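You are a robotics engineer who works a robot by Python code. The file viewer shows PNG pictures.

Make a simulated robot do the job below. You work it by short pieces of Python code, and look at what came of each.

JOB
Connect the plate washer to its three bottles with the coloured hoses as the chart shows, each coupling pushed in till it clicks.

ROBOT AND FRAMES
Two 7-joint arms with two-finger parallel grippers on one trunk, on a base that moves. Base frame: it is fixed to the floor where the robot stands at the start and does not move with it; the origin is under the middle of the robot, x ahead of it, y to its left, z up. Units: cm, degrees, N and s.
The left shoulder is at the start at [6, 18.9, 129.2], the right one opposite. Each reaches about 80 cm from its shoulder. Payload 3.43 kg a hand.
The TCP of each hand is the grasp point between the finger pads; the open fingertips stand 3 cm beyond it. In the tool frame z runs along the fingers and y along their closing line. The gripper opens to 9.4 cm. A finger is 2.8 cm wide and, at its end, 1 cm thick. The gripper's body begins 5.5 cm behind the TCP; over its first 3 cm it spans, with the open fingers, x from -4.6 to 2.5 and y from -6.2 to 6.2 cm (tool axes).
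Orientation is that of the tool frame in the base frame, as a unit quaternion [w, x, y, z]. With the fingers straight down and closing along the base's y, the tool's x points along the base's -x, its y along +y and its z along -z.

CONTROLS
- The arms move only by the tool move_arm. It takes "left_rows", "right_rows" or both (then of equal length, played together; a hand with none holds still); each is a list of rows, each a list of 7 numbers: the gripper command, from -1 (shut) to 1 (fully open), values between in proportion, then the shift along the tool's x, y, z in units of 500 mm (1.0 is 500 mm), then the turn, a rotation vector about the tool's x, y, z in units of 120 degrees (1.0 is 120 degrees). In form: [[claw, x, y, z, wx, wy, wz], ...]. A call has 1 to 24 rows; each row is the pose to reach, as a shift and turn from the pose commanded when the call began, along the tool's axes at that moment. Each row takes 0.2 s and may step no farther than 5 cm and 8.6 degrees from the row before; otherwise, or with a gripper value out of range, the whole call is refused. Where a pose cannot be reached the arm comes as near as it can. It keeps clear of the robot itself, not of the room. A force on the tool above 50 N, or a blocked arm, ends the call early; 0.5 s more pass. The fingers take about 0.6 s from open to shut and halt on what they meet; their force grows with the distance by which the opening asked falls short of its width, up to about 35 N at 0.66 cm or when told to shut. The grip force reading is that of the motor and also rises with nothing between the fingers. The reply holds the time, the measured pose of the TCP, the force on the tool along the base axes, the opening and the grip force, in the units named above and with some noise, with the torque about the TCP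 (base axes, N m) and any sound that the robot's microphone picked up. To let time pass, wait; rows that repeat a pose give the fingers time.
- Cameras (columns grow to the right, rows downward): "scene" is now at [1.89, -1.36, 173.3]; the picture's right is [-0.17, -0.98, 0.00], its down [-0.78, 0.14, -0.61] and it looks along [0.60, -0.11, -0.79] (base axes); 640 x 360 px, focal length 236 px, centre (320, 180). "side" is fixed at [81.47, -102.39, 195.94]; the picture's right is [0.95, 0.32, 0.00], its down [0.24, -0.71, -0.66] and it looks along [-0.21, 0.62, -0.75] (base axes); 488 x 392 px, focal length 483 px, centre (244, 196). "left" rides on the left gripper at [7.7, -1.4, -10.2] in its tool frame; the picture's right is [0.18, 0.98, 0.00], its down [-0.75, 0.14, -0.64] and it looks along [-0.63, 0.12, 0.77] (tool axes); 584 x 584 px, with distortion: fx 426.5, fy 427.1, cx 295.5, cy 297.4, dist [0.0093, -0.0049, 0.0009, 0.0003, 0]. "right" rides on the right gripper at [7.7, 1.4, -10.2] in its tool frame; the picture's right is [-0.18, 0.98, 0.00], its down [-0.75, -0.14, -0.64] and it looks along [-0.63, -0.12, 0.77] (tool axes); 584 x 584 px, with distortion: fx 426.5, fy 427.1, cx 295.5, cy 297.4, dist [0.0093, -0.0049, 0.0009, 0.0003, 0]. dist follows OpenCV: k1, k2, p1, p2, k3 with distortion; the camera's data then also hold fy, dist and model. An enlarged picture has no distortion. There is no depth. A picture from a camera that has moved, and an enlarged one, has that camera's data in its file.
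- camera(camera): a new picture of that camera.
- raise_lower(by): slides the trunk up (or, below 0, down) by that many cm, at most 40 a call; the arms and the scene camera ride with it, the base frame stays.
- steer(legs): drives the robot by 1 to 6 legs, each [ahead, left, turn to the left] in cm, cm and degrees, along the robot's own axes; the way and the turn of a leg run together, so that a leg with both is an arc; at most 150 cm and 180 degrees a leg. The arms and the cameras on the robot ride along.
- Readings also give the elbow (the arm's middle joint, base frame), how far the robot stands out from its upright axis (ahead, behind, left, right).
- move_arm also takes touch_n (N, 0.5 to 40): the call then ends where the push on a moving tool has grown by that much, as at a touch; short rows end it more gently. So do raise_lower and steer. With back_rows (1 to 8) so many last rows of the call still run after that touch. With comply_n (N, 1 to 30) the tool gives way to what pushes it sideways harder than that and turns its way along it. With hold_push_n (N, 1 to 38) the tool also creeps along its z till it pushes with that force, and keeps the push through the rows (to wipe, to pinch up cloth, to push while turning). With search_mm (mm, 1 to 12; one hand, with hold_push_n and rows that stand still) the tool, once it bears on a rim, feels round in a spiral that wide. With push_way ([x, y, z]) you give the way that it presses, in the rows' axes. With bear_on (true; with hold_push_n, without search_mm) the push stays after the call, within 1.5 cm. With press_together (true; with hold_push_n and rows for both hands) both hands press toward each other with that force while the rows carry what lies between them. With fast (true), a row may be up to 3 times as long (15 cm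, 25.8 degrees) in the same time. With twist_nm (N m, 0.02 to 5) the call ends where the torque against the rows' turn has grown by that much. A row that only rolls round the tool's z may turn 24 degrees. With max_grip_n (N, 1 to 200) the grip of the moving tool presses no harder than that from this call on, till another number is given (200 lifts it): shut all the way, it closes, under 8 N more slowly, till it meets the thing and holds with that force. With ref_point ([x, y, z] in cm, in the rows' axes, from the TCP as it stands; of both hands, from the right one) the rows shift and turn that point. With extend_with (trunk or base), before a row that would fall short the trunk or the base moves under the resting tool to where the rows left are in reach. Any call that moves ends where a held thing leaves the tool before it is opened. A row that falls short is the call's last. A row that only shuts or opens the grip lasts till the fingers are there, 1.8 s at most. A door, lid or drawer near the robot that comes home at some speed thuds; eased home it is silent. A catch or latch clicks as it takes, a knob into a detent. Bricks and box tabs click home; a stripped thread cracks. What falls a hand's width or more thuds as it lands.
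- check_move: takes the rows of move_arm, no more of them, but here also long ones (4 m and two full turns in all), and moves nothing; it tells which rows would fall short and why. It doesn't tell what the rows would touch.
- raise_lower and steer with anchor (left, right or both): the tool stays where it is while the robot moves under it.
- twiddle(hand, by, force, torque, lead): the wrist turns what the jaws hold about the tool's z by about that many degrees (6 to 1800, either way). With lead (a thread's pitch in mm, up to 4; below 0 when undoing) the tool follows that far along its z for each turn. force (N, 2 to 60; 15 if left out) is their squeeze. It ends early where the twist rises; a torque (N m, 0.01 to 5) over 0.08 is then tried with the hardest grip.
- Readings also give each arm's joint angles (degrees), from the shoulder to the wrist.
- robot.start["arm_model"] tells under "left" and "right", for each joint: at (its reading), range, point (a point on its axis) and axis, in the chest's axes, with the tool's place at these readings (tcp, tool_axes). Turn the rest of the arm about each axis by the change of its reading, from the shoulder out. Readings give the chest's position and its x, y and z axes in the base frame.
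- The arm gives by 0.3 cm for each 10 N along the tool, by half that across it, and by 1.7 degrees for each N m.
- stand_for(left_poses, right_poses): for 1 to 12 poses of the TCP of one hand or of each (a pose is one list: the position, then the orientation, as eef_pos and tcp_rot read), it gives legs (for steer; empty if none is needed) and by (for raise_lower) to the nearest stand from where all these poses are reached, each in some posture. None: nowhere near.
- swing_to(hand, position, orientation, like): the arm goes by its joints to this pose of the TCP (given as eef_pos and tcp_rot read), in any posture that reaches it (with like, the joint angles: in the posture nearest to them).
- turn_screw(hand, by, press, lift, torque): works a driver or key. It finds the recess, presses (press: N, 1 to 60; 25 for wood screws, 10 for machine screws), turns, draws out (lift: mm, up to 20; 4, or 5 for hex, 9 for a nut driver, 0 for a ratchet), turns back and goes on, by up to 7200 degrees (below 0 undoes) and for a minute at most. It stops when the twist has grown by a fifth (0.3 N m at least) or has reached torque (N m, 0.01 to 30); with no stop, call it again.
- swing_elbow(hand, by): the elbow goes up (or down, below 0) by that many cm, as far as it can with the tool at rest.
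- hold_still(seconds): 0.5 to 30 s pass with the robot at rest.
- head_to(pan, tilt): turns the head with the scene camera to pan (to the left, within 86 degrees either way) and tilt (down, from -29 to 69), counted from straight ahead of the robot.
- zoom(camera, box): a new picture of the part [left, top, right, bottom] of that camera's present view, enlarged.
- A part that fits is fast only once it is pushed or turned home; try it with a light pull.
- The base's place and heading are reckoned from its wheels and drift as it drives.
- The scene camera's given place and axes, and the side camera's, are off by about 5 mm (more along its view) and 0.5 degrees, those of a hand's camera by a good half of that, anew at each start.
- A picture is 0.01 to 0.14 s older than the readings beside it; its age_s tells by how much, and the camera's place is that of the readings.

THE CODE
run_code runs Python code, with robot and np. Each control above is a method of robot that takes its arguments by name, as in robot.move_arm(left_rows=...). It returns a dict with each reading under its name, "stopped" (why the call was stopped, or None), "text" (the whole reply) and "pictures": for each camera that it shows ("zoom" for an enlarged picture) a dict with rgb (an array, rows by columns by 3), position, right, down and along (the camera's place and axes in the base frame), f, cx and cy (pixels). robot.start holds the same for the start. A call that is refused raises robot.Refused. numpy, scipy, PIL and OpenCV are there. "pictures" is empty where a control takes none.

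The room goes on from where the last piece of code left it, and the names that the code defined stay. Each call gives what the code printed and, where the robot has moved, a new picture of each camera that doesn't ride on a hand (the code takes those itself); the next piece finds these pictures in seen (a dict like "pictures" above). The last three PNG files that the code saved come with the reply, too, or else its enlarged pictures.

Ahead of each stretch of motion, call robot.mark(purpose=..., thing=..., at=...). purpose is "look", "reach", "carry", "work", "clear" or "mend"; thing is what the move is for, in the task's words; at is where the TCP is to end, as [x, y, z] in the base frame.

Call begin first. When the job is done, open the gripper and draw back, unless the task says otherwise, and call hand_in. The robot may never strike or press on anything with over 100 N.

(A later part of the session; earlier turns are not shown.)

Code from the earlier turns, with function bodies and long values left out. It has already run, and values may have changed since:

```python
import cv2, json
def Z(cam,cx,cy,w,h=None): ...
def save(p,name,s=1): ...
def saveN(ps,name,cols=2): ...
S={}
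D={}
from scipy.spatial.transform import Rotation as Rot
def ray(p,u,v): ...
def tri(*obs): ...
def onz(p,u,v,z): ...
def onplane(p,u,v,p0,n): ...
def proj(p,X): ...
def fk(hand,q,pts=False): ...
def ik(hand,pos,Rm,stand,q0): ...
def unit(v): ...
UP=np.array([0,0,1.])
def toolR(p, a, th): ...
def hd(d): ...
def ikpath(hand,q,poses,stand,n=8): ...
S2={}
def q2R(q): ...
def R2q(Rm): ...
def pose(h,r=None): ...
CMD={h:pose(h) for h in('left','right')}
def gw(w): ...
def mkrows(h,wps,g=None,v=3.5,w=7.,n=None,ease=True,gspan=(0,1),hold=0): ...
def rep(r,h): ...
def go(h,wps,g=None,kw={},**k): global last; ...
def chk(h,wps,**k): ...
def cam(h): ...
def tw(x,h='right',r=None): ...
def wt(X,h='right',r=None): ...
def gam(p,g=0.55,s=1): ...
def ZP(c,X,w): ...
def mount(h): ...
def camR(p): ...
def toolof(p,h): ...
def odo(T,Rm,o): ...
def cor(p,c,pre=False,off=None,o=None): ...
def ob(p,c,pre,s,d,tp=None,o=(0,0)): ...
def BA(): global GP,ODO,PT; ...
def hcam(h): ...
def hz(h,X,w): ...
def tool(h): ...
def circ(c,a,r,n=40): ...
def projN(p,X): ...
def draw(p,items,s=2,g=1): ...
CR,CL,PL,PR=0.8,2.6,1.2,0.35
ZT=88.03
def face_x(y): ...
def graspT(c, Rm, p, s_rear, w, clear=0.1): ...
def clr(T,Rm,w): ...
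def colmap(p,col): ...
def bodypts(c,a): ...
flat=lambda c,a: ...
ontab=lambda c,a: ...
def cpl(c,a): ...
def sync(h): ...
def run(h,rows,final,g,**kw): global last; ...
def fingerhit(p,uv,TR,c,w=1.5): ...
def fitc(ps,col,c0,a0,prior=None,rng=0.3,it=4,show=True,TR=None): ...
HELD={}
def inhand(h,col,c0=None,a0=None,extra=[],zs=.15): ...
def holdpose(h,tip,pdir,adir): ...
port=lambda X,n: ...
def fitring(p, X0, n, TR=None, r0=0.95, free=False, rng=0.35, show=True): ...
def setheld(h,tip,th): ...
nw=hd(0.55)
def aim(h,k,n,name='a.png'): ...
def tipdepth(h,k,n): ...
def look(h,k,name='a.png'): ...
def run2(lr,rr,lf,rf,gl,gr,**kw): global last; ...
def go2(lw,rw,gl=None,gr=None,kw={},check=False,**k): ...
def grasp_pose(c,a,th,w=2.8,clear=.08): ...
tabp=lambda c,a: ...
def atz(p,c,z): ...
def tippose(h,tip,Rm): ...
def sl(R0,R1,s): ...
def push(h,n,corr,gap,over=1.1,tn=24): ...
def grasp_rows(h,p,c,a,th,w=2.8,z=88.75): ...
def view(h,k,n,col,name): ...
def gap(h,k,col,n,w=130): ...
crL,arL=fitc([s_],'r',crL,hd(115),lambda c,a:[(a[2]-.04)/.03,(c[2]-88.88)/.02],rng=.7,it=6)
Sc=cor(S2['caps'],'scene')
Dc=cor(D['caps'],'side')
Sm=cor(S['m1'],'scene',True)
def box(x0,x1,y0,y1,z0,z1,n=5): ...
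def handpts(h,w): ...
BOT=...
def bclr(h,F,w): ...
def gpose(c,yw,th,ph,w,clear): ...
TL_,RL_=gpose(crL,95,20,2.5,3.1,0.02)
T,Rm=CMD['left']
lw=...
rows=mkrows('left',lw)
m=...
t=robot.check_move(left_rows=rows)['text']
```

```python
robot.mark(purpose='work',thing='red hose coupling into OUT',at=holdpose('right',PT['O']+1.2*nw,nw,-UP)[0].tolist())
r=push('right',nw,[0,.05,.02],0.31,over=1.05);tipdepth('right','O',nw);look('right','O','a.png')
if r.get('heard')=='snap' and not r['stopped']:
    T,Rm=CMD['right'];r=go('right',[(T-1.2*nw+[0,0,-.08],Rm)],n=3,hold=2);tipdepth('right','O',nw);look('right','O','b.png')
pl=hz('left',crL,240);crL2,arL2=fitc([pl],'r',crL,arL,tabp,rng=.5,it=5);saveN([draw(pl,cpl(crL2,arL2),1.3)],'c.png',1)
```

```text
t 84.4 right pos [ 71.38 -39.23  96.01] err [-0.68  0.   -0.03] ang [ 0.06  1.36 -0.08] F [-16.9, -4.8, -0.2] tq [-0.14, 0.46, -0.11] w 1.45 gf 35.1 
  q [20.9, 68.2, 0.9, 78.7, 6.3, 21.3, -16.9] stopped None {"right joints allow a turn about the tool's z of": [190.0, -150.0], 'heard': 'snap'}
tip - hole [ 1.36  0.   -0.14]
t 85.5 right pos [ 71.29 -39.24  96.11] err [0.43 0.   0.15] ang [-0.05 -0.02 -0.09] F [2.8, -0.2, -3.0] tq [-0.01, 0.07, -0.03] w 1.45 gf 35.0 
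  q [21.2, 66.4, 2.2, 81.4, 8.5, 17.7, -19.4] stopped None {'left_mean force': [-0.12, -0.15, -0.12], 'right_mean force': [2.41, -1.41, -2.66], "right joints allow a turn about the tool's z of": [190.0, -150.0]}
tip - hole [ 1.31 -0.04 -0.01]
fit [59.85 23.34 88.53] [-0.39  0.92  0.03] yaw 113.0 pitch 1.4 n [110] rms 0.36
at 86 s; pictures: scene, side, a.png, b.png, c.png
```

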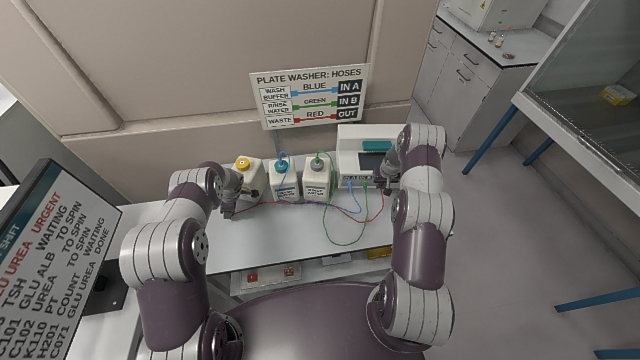

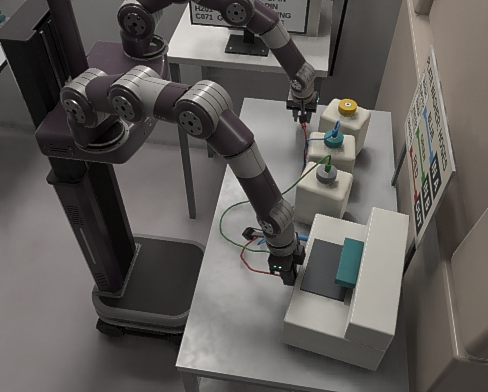

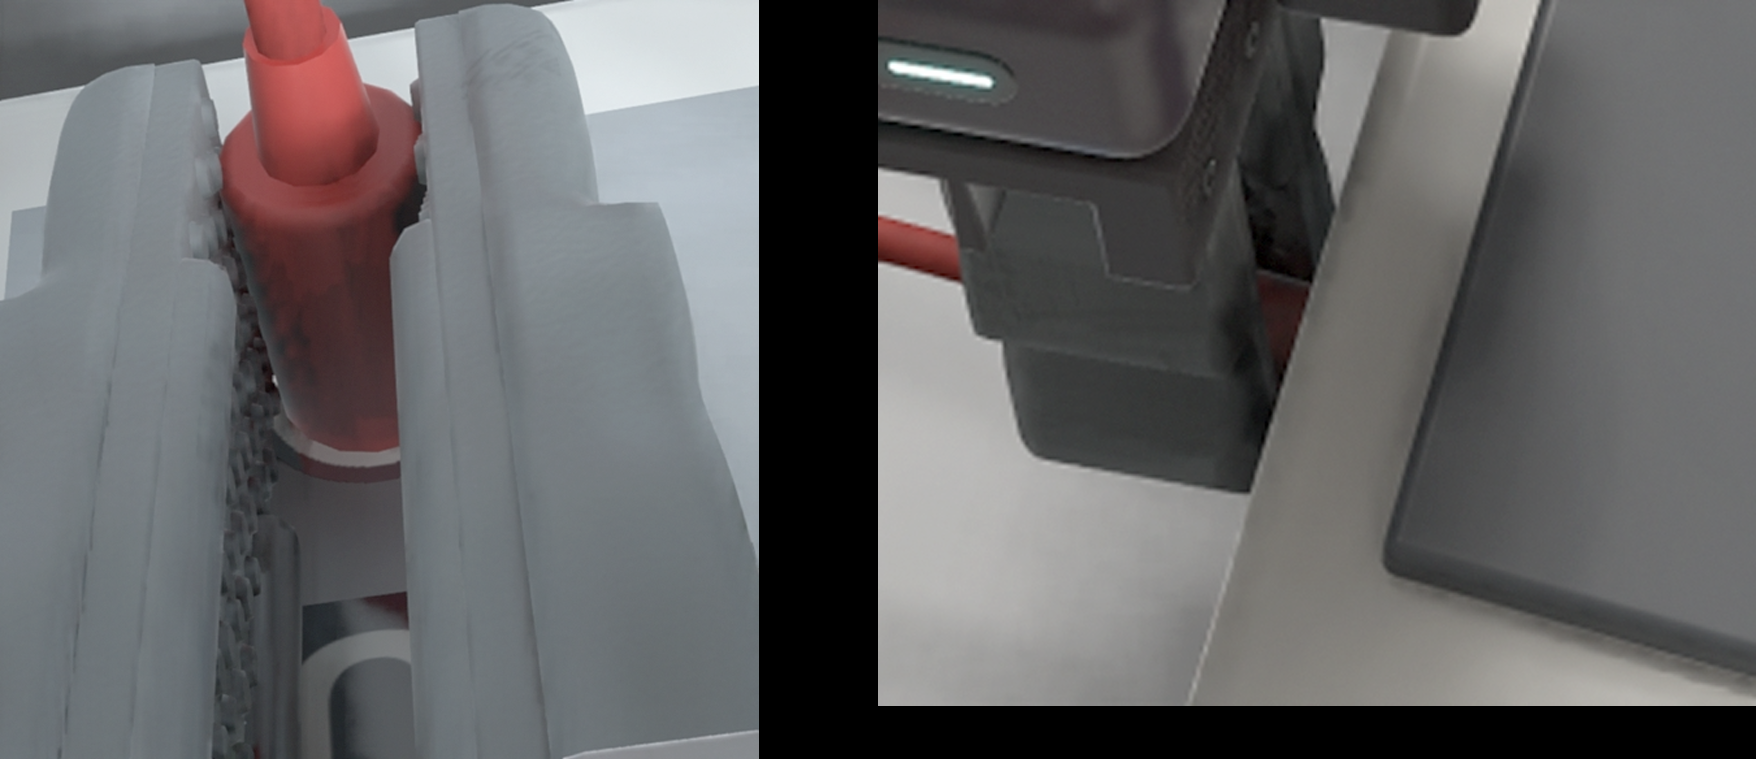

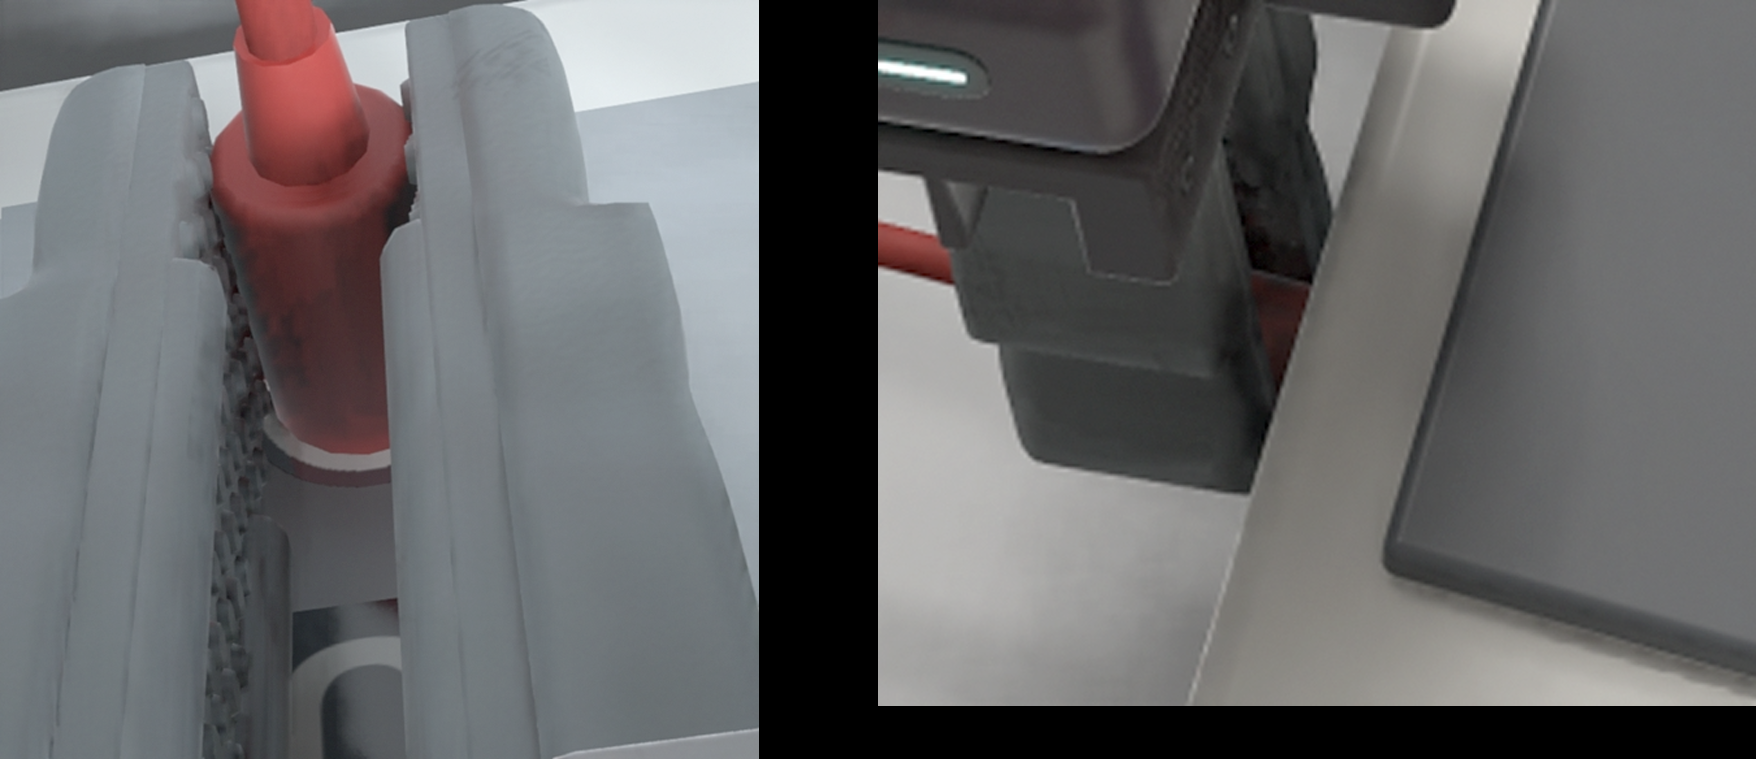

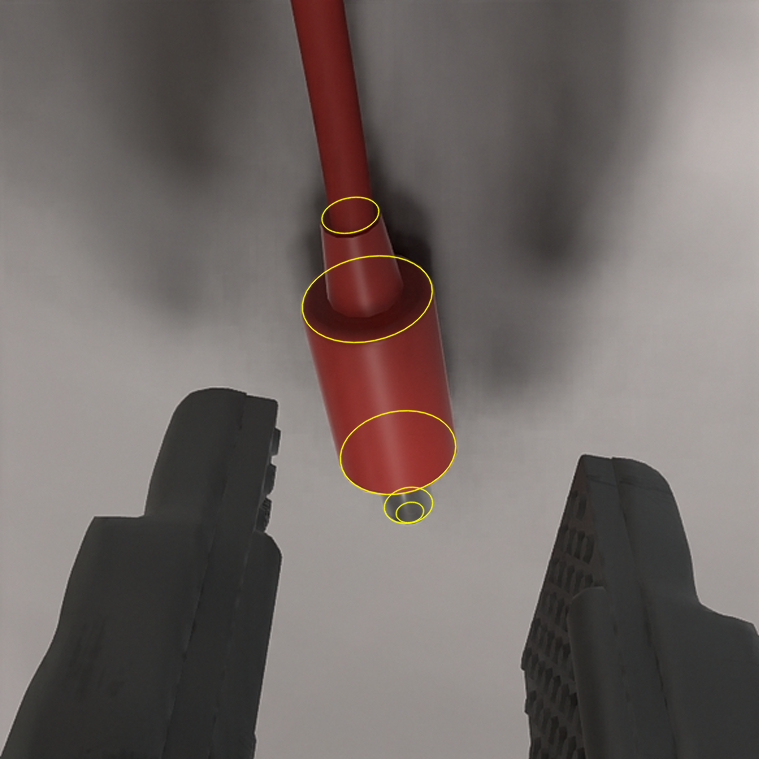

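```python
sync('left');c=atz(pl,crL2,88.7);F=gpose(c,97,20,2,3.1,-0.04);print(bclr('left',F,3.1),F[0])
robot.mark(purpose='reach',thing='red hose coupling (bottle end)',at=F[0].tolist())
rows=mkrows('left',[F],n=4);rows+=[rows[-1],[-1]+rows[-1][1:]]
run('left',rows,F,-1,max_grip_n=200)
pl,cl,al=inhand('left','r',atz(pl,c,88.87),hd(97)+[0,0,.03],zs=.05)
saveN([draw(pl,cpl(cl,al),1.3,.7),gam(hz('scene',cl,50),.7,1.5)],'a.png')
yawL=-20
FL_=holdpose('left',PT['waste']+2.2*UP,-UP,hd(yawL));T,R0=CMD['left']
lw=[tippose('left',[58,24,94.5],sl(R0,FL_[1],.08)),tippose('left',[58,19,105],sl(R0,FL_[1],.55)),tippose('left',[67,17,110],sl(R0,FL_[1],.9)),FL_]
rows=mkrows('left',lw)
print([min(bclr('left',(T+R0@np.array(x[1:4])*50,R0@Rot.from_rotvec(np.array(x[4:])*120,degrees=True).as_matrix()),1.5).items(),key=lambda t:t[1]) for x in rows])
print(robot.check_move(left_rows=rows)['text'])
print(ik('left',*holdpose('left',PT['waste']-2*UP,-UP,hd(yawL)),(11.08,-12.61,10.07,129.17),np.array([10,27,78,34,110,42,41.])))
```

```text
{'body': 1.1, 'box': 5.7, 'cam': 1.3, 'fing': 3.6, 'wrist': 2.3} [59.95 21.82 91.37]
t 87.7 left pos [59.74 21.85 91.63] err [-0.21  0.03  0.26] ang [0.12 0.08 0.16] F [0.3, 0.3, 0.4] tq [0.0, 0.02, 0.01] w 1.42 gf 35.0 
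  q [-0.5, 56.3, 45.2, 43.0, -34.3, 37.5, 115.8] stopped None {'left_mean force': [-0.06, 0.07, -0.02], 'right_mean force': [5.44, -0.4, -3.66], "left joints allow a turn about the tool's z of": [290.0, -60.0]}
fit [59.79 23.16 89.08] [-0.12  0.99 -0.08] yaw 97.1 pitch -4.5 n [28] rms 0.33
 in tool (array([-0.49,  0.02,  2.83]), array([-0.91,  0.  ,  0.42])) theta 24.7 tip [-2.81  0.03  3.89]
[('body', 1.6), ('cam', 2.2), ('cam', 2.7), ('body', 3.3), ('body', 4.6), ('fing', 5.8), ('fing', 5.6), ('fing', 5.5), ('fing', 5.7), ('fing', 6.3), ('fing', 7.1), ('fing', 7.8), ('fing', 8.0), ('fing', 7.9), ('fing', 7.9), ('fing', 7.2), ('fing', 6.5), ('fing', 5.4), ('fing', 4.5), ('fing', 3.9)]
every row is in reach
(array([ 12.28,  32.8 ,  73.98,  31.57, 110.09,  40.59,  43.3 ]), np.float64(0.00018761529056889845))
at 88 s; pictures: scene, side, a.png
```

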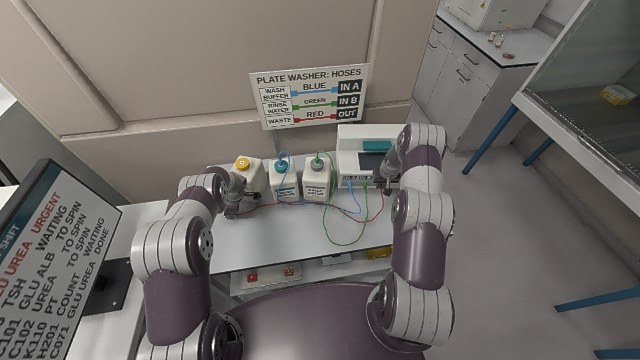

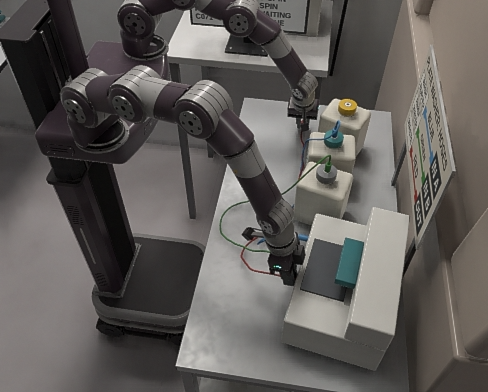

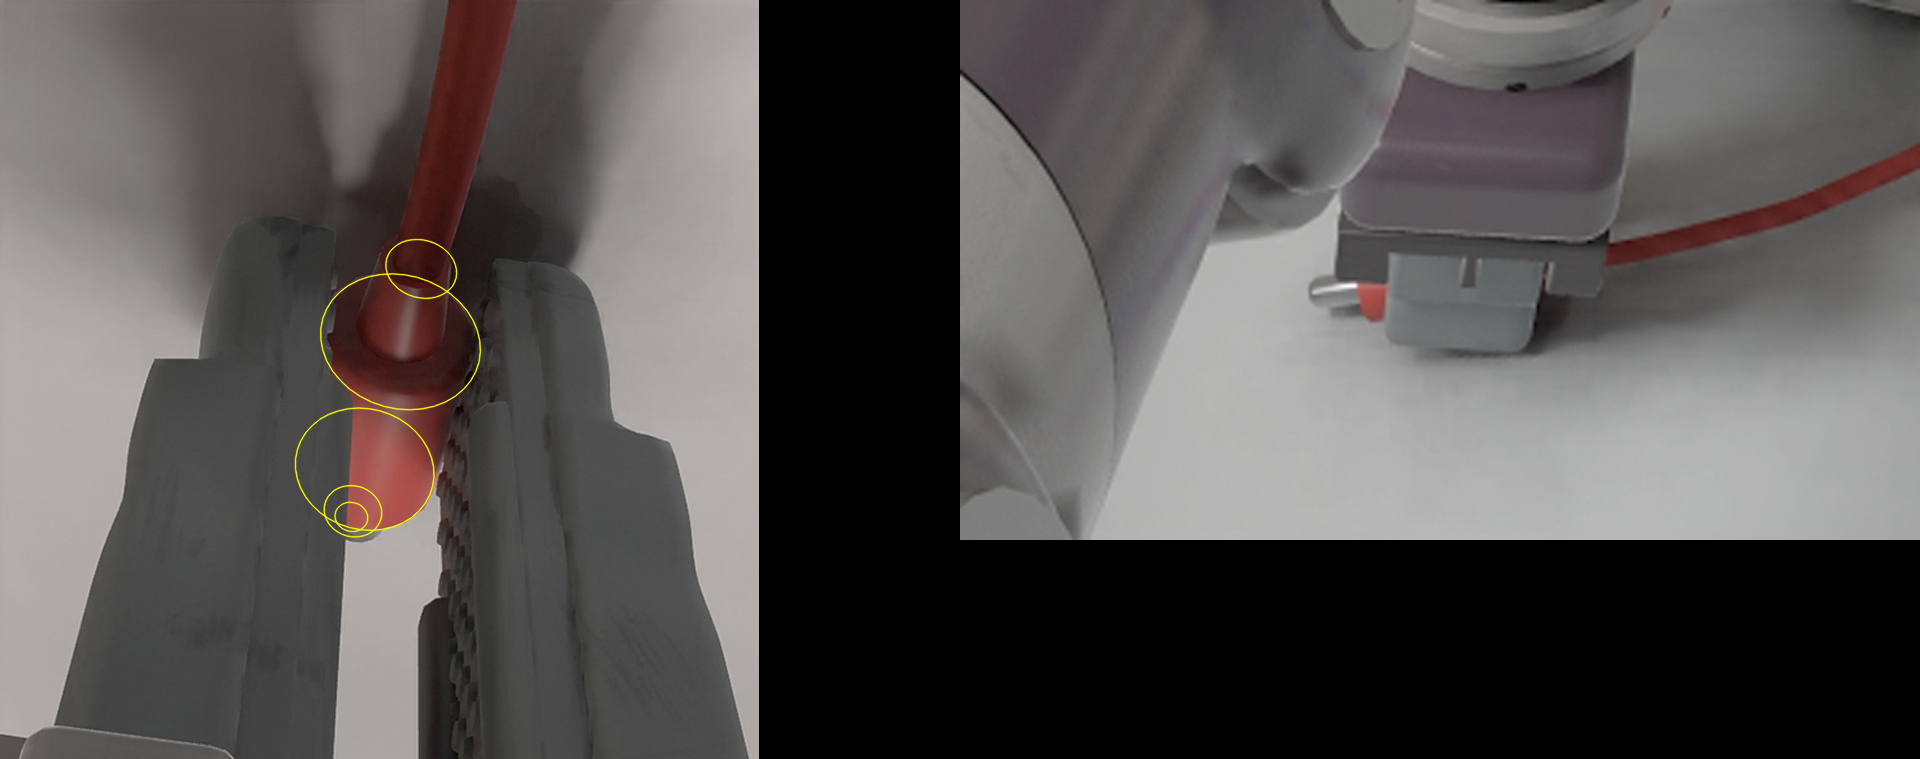

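```python
setheld('left',[-2.88,0.03,3.80],20.5)
FL_=holdpose('left',PT['waste']+1.1*UP,-UP,hd(yawL));T,R0=CMD['left']
lw=[tippose('left',[58,23.5,94.5],sl(R0,FL_[1],.08)),tippose('left',[58.5,17,103.5],sl(R0,FL_[1],.6)),tippose('left',[67.5,14.5,107.6],FL_[1])]
lr=mkrows('left',lw)
print([min(bclr('left',(T+R0@np.array(x[1:4])*50,R0@Rot.from_rotvec(np.array(x[4:])*120,degrees=True).as_matrix()),1.5).values()) for x in lr])
Tr,Rr=CMD['right'];rf=(Tr+.22*nw+[0,0,-.05],Rr);rr=mkrows('right',[rf],n=1)
robot.mark(purpose='carry',thing='red hose coupling to the waste bottle',at=FL_[0].tolist())
r=run2(lr+[lr[-1]],rr,lw[-1],rf,-1,-1)
saveN([gam(hz('scene',[64,-10,96],190),.8,1.5),gam(hz('side',[64,-5,96],170),.8,1.5)],'a.png')
p=hz('left',tw(HELD['left'][0],'left'),220);pl,cl,al=inhand('left','r',zs=.05);saveN([draw(pl,cpl(cl,al),1.3,.7),draw(hz('side',cl,40),cpl(cl,al),1.8,.7)],'b.png')
```

```text
[1.6, 2.3, 2.8, 3.1, 4.1, 5.4, 5.2, 5.0, 4.8, 4.9, 5.2, 5.8, 6.1, 6.1, 5.7, 5.4, 5.3, 5.2, 4.6, 4.1]
t 92.1 left pos [ 64.96  15.43 111.67] err [-0.15  0.03  0.04] ang [ 0.32 -0.13 -0.08] F [0.2, -0.6, -0.4] tq [0.04, 0.0, 0.03] w 1.41 gf 35.3 
  q [14.3, 10.7, 85.0, 50.8, 119.3, 48.7, 30.6] stopped None {"left joints allow a turn about the tool's z of": [210.0, -150.0], "right joints allow a turn about the tool's z of": [190.0, -150.0]}
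t 92.1 right pos [ 71.29 -39.23  96.11] err [0.21 0.01 0.2 ] ang [ 0.06 -0.02 -0.08] F [0.0, -2.5, 0.2] tq [-0.02, 0.02, -0.07] w 1.45 gf 34.9 
  q [21.1, 66.4, 3.0, 80.2, 8.1, 18.0, -18.9] stopped None {"left joints allow a turn about the tool's z of": [210.0, -150.0], "right joints allow a turn about the tool's z of": [190.0, -150.0]}
fit [ 67.44  14.32 110.24] [ 0.05 -0.01 -1.  ] yaw -11.2 pitch -86.8 n [30] rms 0.23
 in tool (array([-0.52,  0.  ,  2.89]), array([-0.92, -0.  ,  0.4 ])) theta 23.5 tip [-2.86 -0.    3.91]
at 93 s; pictures: scene, side, a.png, b.png
```

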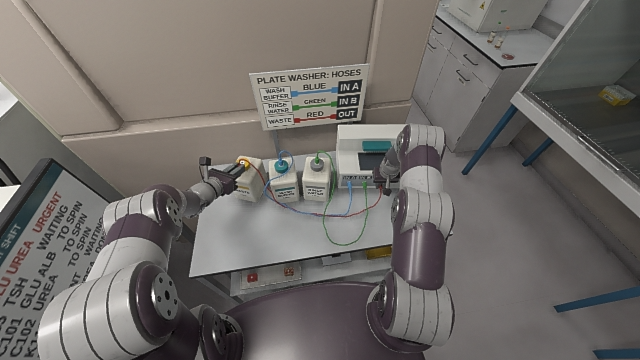

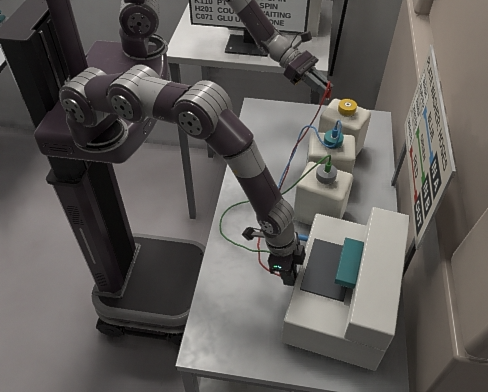

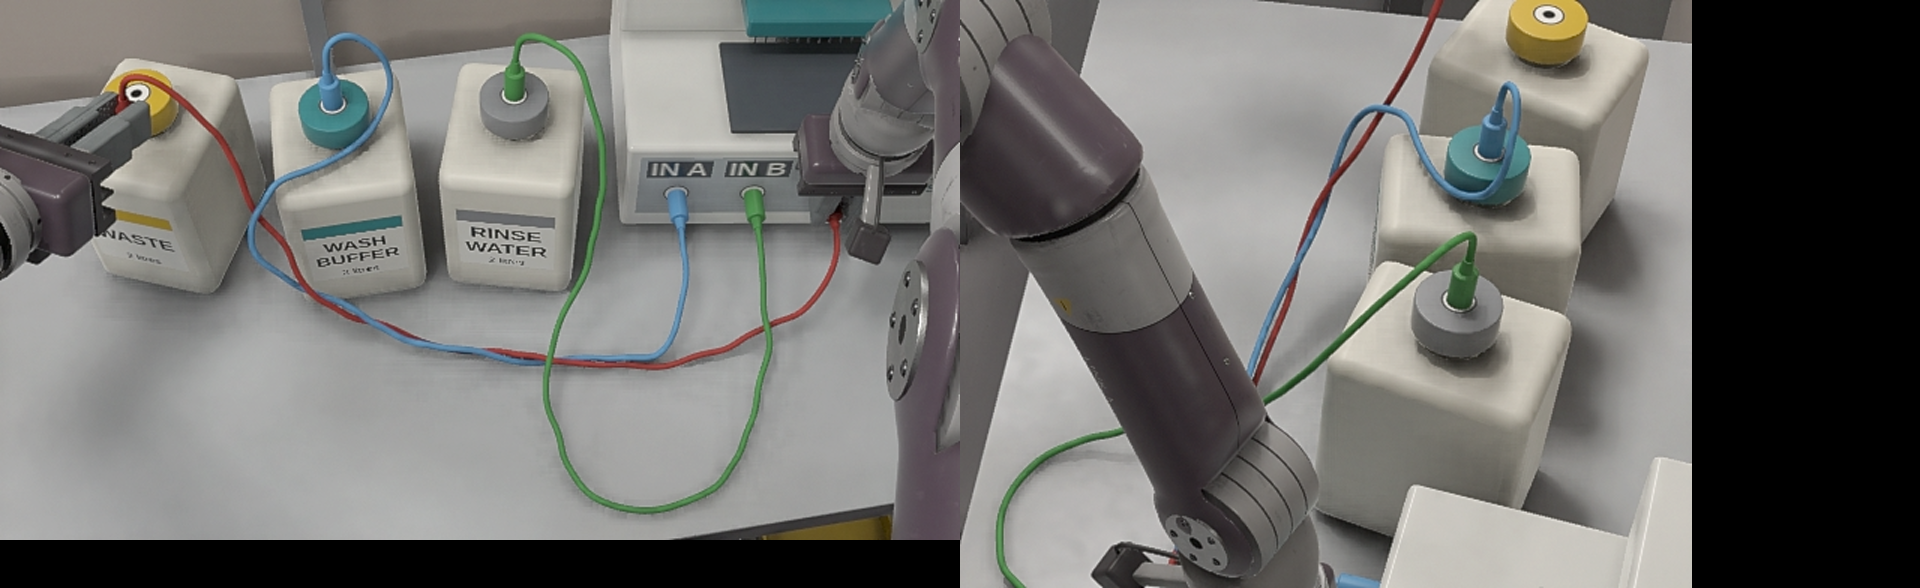

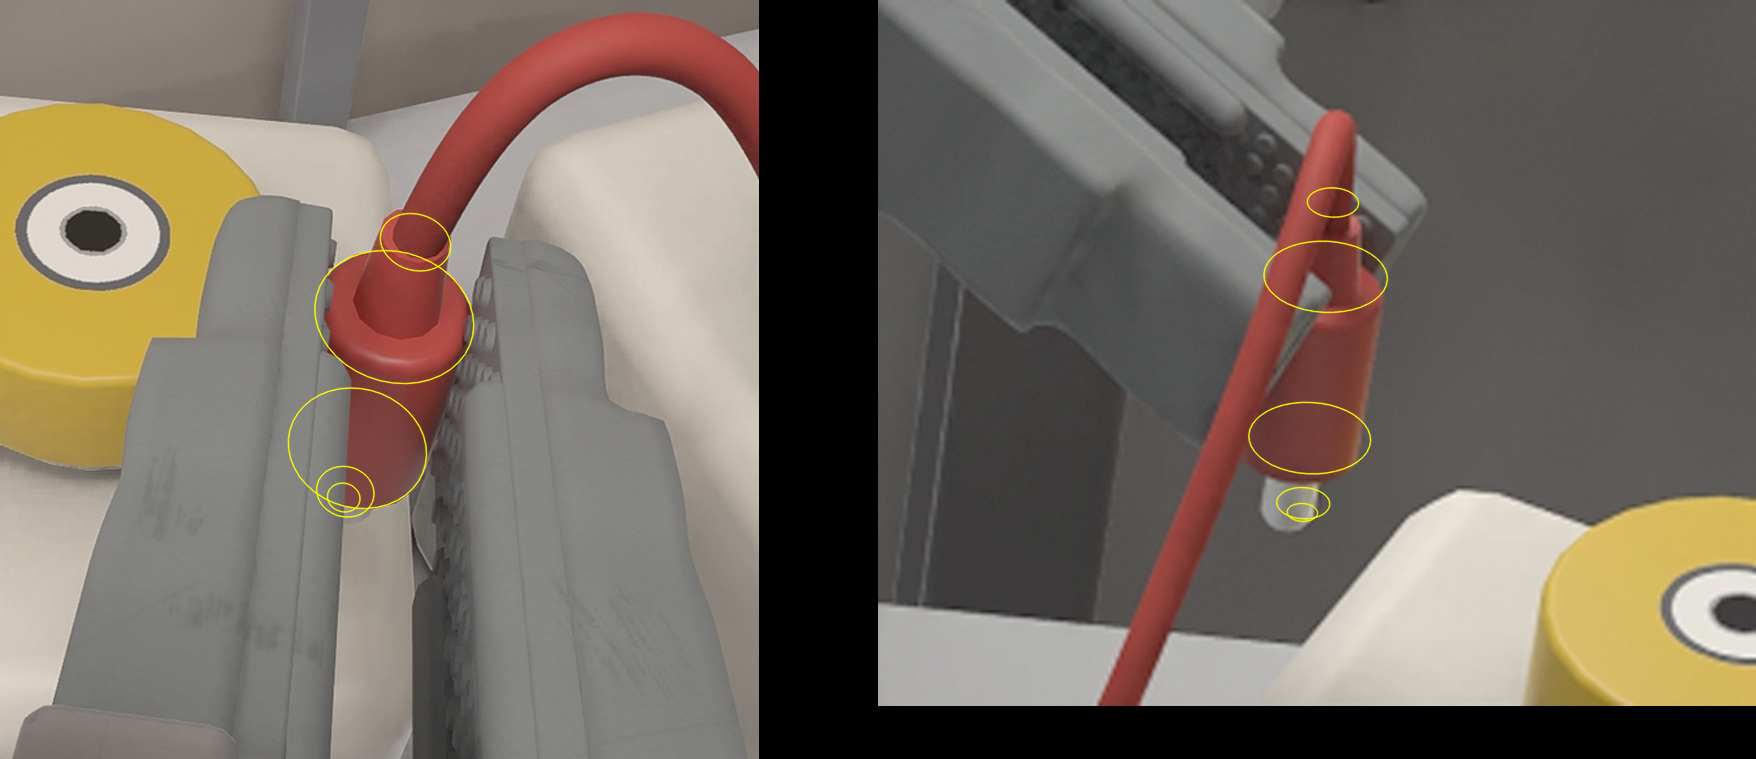

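```python
setheld('left',[-2.98,0.0,3.81],19.5)
pz=hz('left',PT['waste'],100);Xl,_=fitring(pz,PT['waste'],UP,r0=.943,free=True)
sync('left');FL_=holdpose('left',Xl+.55*UP,-UP,hd(yawL))
r=go('left',[tippose('left',Xl+[-1.2,-.3,1.3],FL_[1]),FL_],v=1.5,hold=2)
X,p,d=aim('left','waste',UP,'a.png')
T,Rm=tool('left');c,a=T+Rm@HELD['left'][0],Rm@HELD['left'][1]
saveN([draw(hz('left',c,170),cpl(c,a),1.3,.8),draw(hz('side',c-UP,36),cpl(c,a)+[(X,UP,.943)],2,.7)],'b.png')
```

```text
ring [ 73.61  16.23 106.02] r 0.944 n 90 med 0.000
t 94.7 left pos [ 71.    17.23 110.69] err [-0.17  0.12  0.04] ang [ 0.15  0.41 -0.26] F [-0.1, 0.4, -0.5] tq [0.01, 0.01, 0.0] w 1.41 gf 34.8 
  q [13.5, 29.3, 71.7, 39.3, 115.2, 46.0, 37.9] stopped None {'left_mean force': [0.24, -0.14, -0.96], 'right_mean force': [-0.25, -2.64, 1.05], "left joints allow a turn about the tool's z of": [230.0, -150.0]}
ring [ 73.46  16.28 106.02] r 0.943 n 24 med 0.001
tip-hole (hand cam) [0.06 0.05 0.58]  by readings [0.01 0.01 0.57]
at 95 s; pictures: scene, side, a.png, b.png
```

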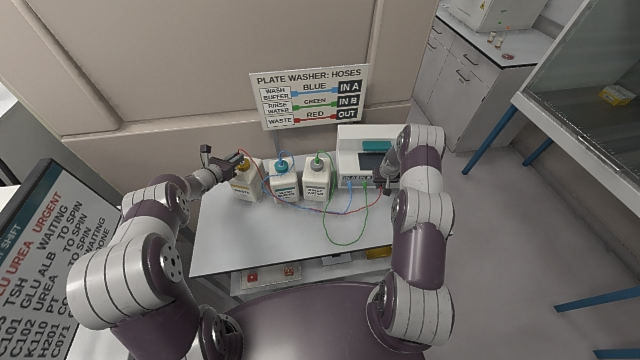

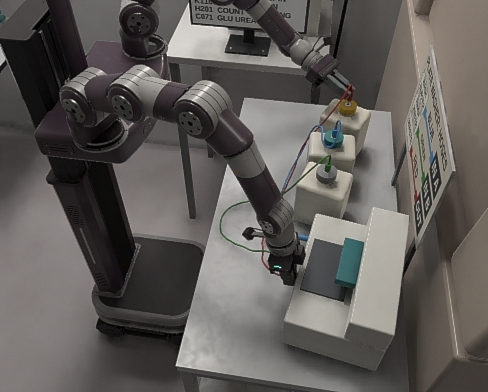

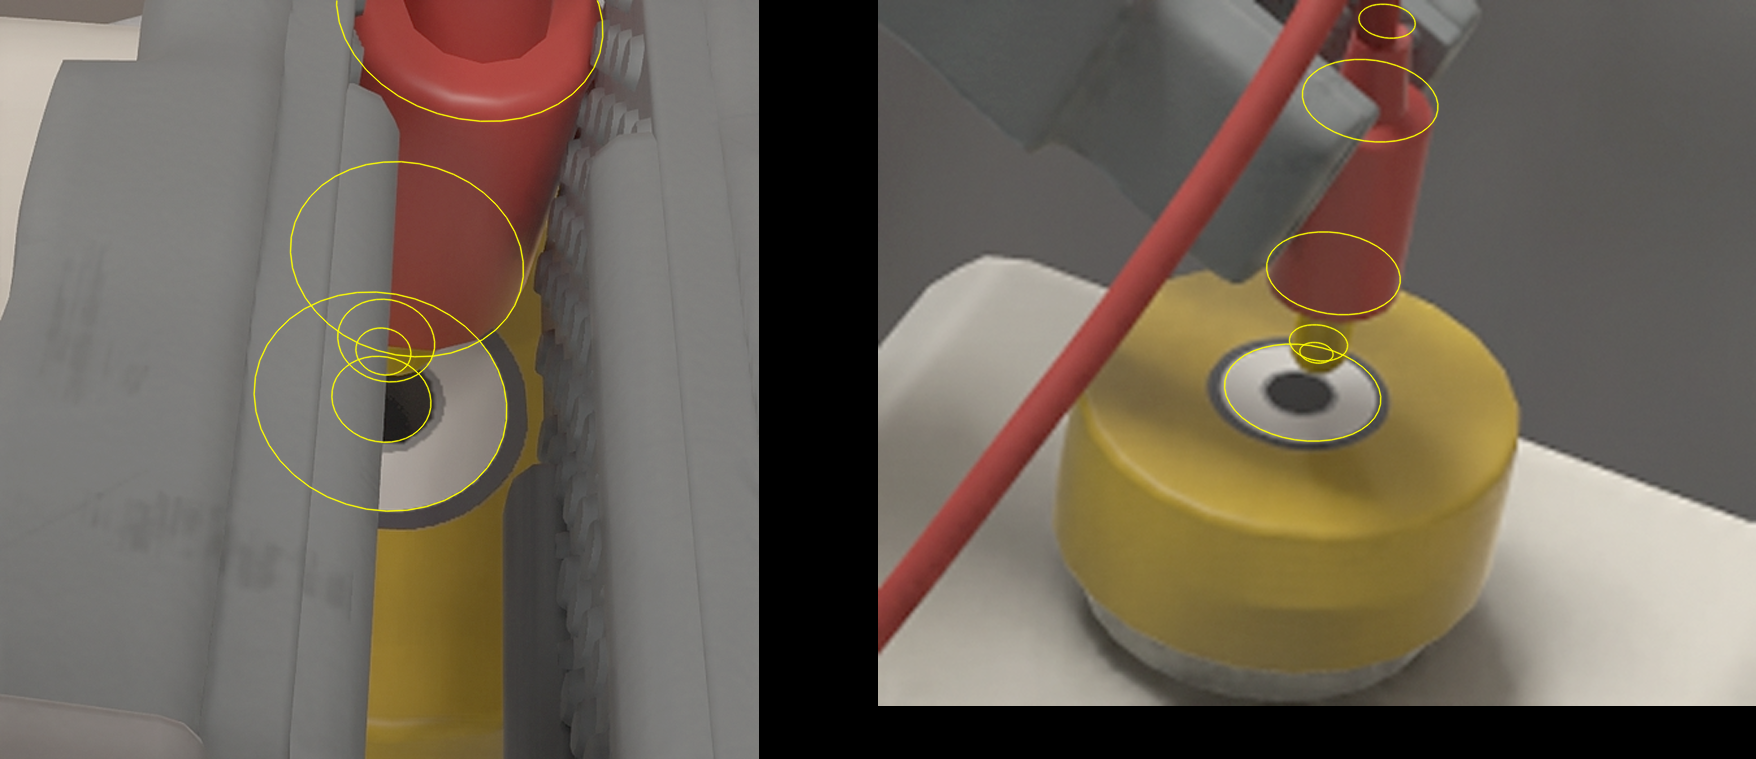

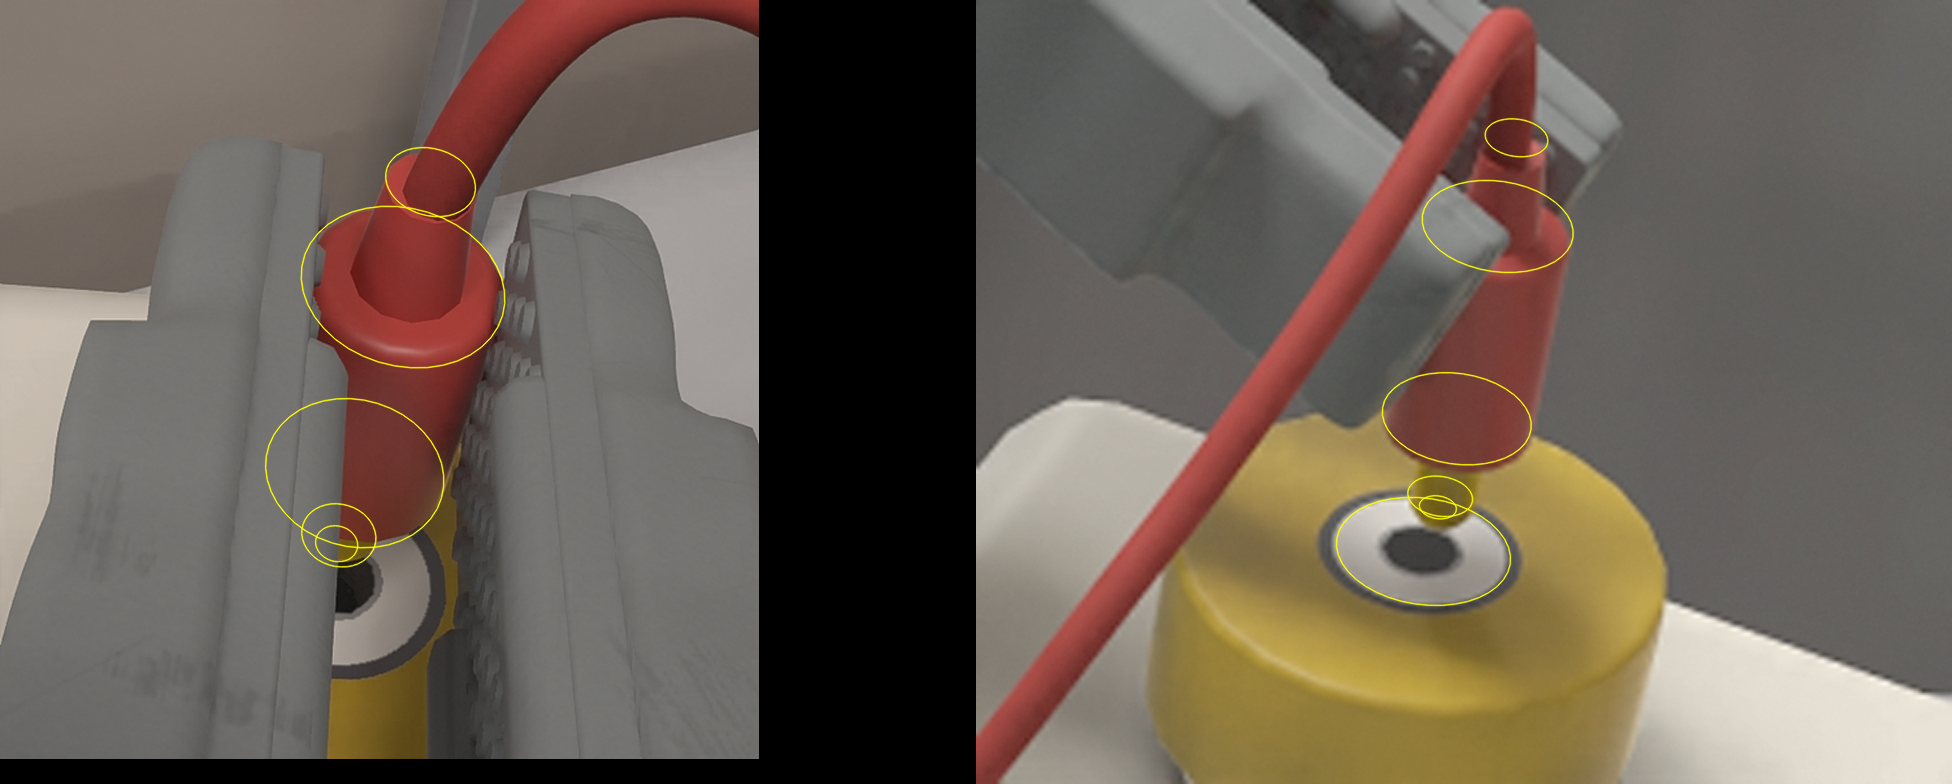

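```python
robot.mark(purpose='work',thing='red hose coupling into the waste bottle',at=holdpose('left',PT['waste']-1.2*UP,-UP,hd(yawL))[0].tolist())
r=push('left',-UP,[-0.11,-.02,0],0.48,over=0.95);tipdepth('left','waste',-UP);look('left','waste','a.png');print(r['right_ft_force'])
if r.get('heard')=='snap' and not r['stopped']:
    T,Rm=CMD['left'];r=go('left',[(T+(r['left_ft_force'][2]+3)/19.5*UP,Rm)],n=3,hold=2);tipdepth('left','waste',-UP);look('left','waste','b.png')
look('right','O','c.png')
```

```text
t 97.6 left pos [ 70.87  17.3  108.9 ] err [-0.19  0.21  0.88] ang [-0.   -0.82 -0.35] F [-1.5, 1.1, 16.1] tq [-0.17, -0.35, 0.02] w 1.42 gf 35.5 
  q [13.6, 33.8, 71.7, 36.4, 117.4, 47.7, 35.1] stopped None {"left joints allow a turn about the tool's z of": [220.0, -150.0], 'heard': 'snap'}
tip - hole [ 0.08 -0.01 -1.16]
[3.0, -1.0, -1.7]
t 98.7 left pos [ 70.86  17.22 108.9 ] err [-0.2   0.13 -0.1 ] ang [ 0.05  0.27 -0.18] F [-0.2, 1.2, 1.2] tq [0.03, -0.05, 0.02] w 1.42 gf 34.6 
  q [13.5, 32.5, 71.7, 37.5, 116.6, 46.7, 36.0] stopped None {'left_mean force': [-0.7, 0.78, 0.06], 'right_mean force': [-0.45, -3.13, 0.79], "left joints allow a turn about the tool's z of": [220.0, -150.0]}
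tip - hole [-0.01 -0.02 -1.14]
at 99 s; pictures: scene, side, a.png, b.png, c.png
```

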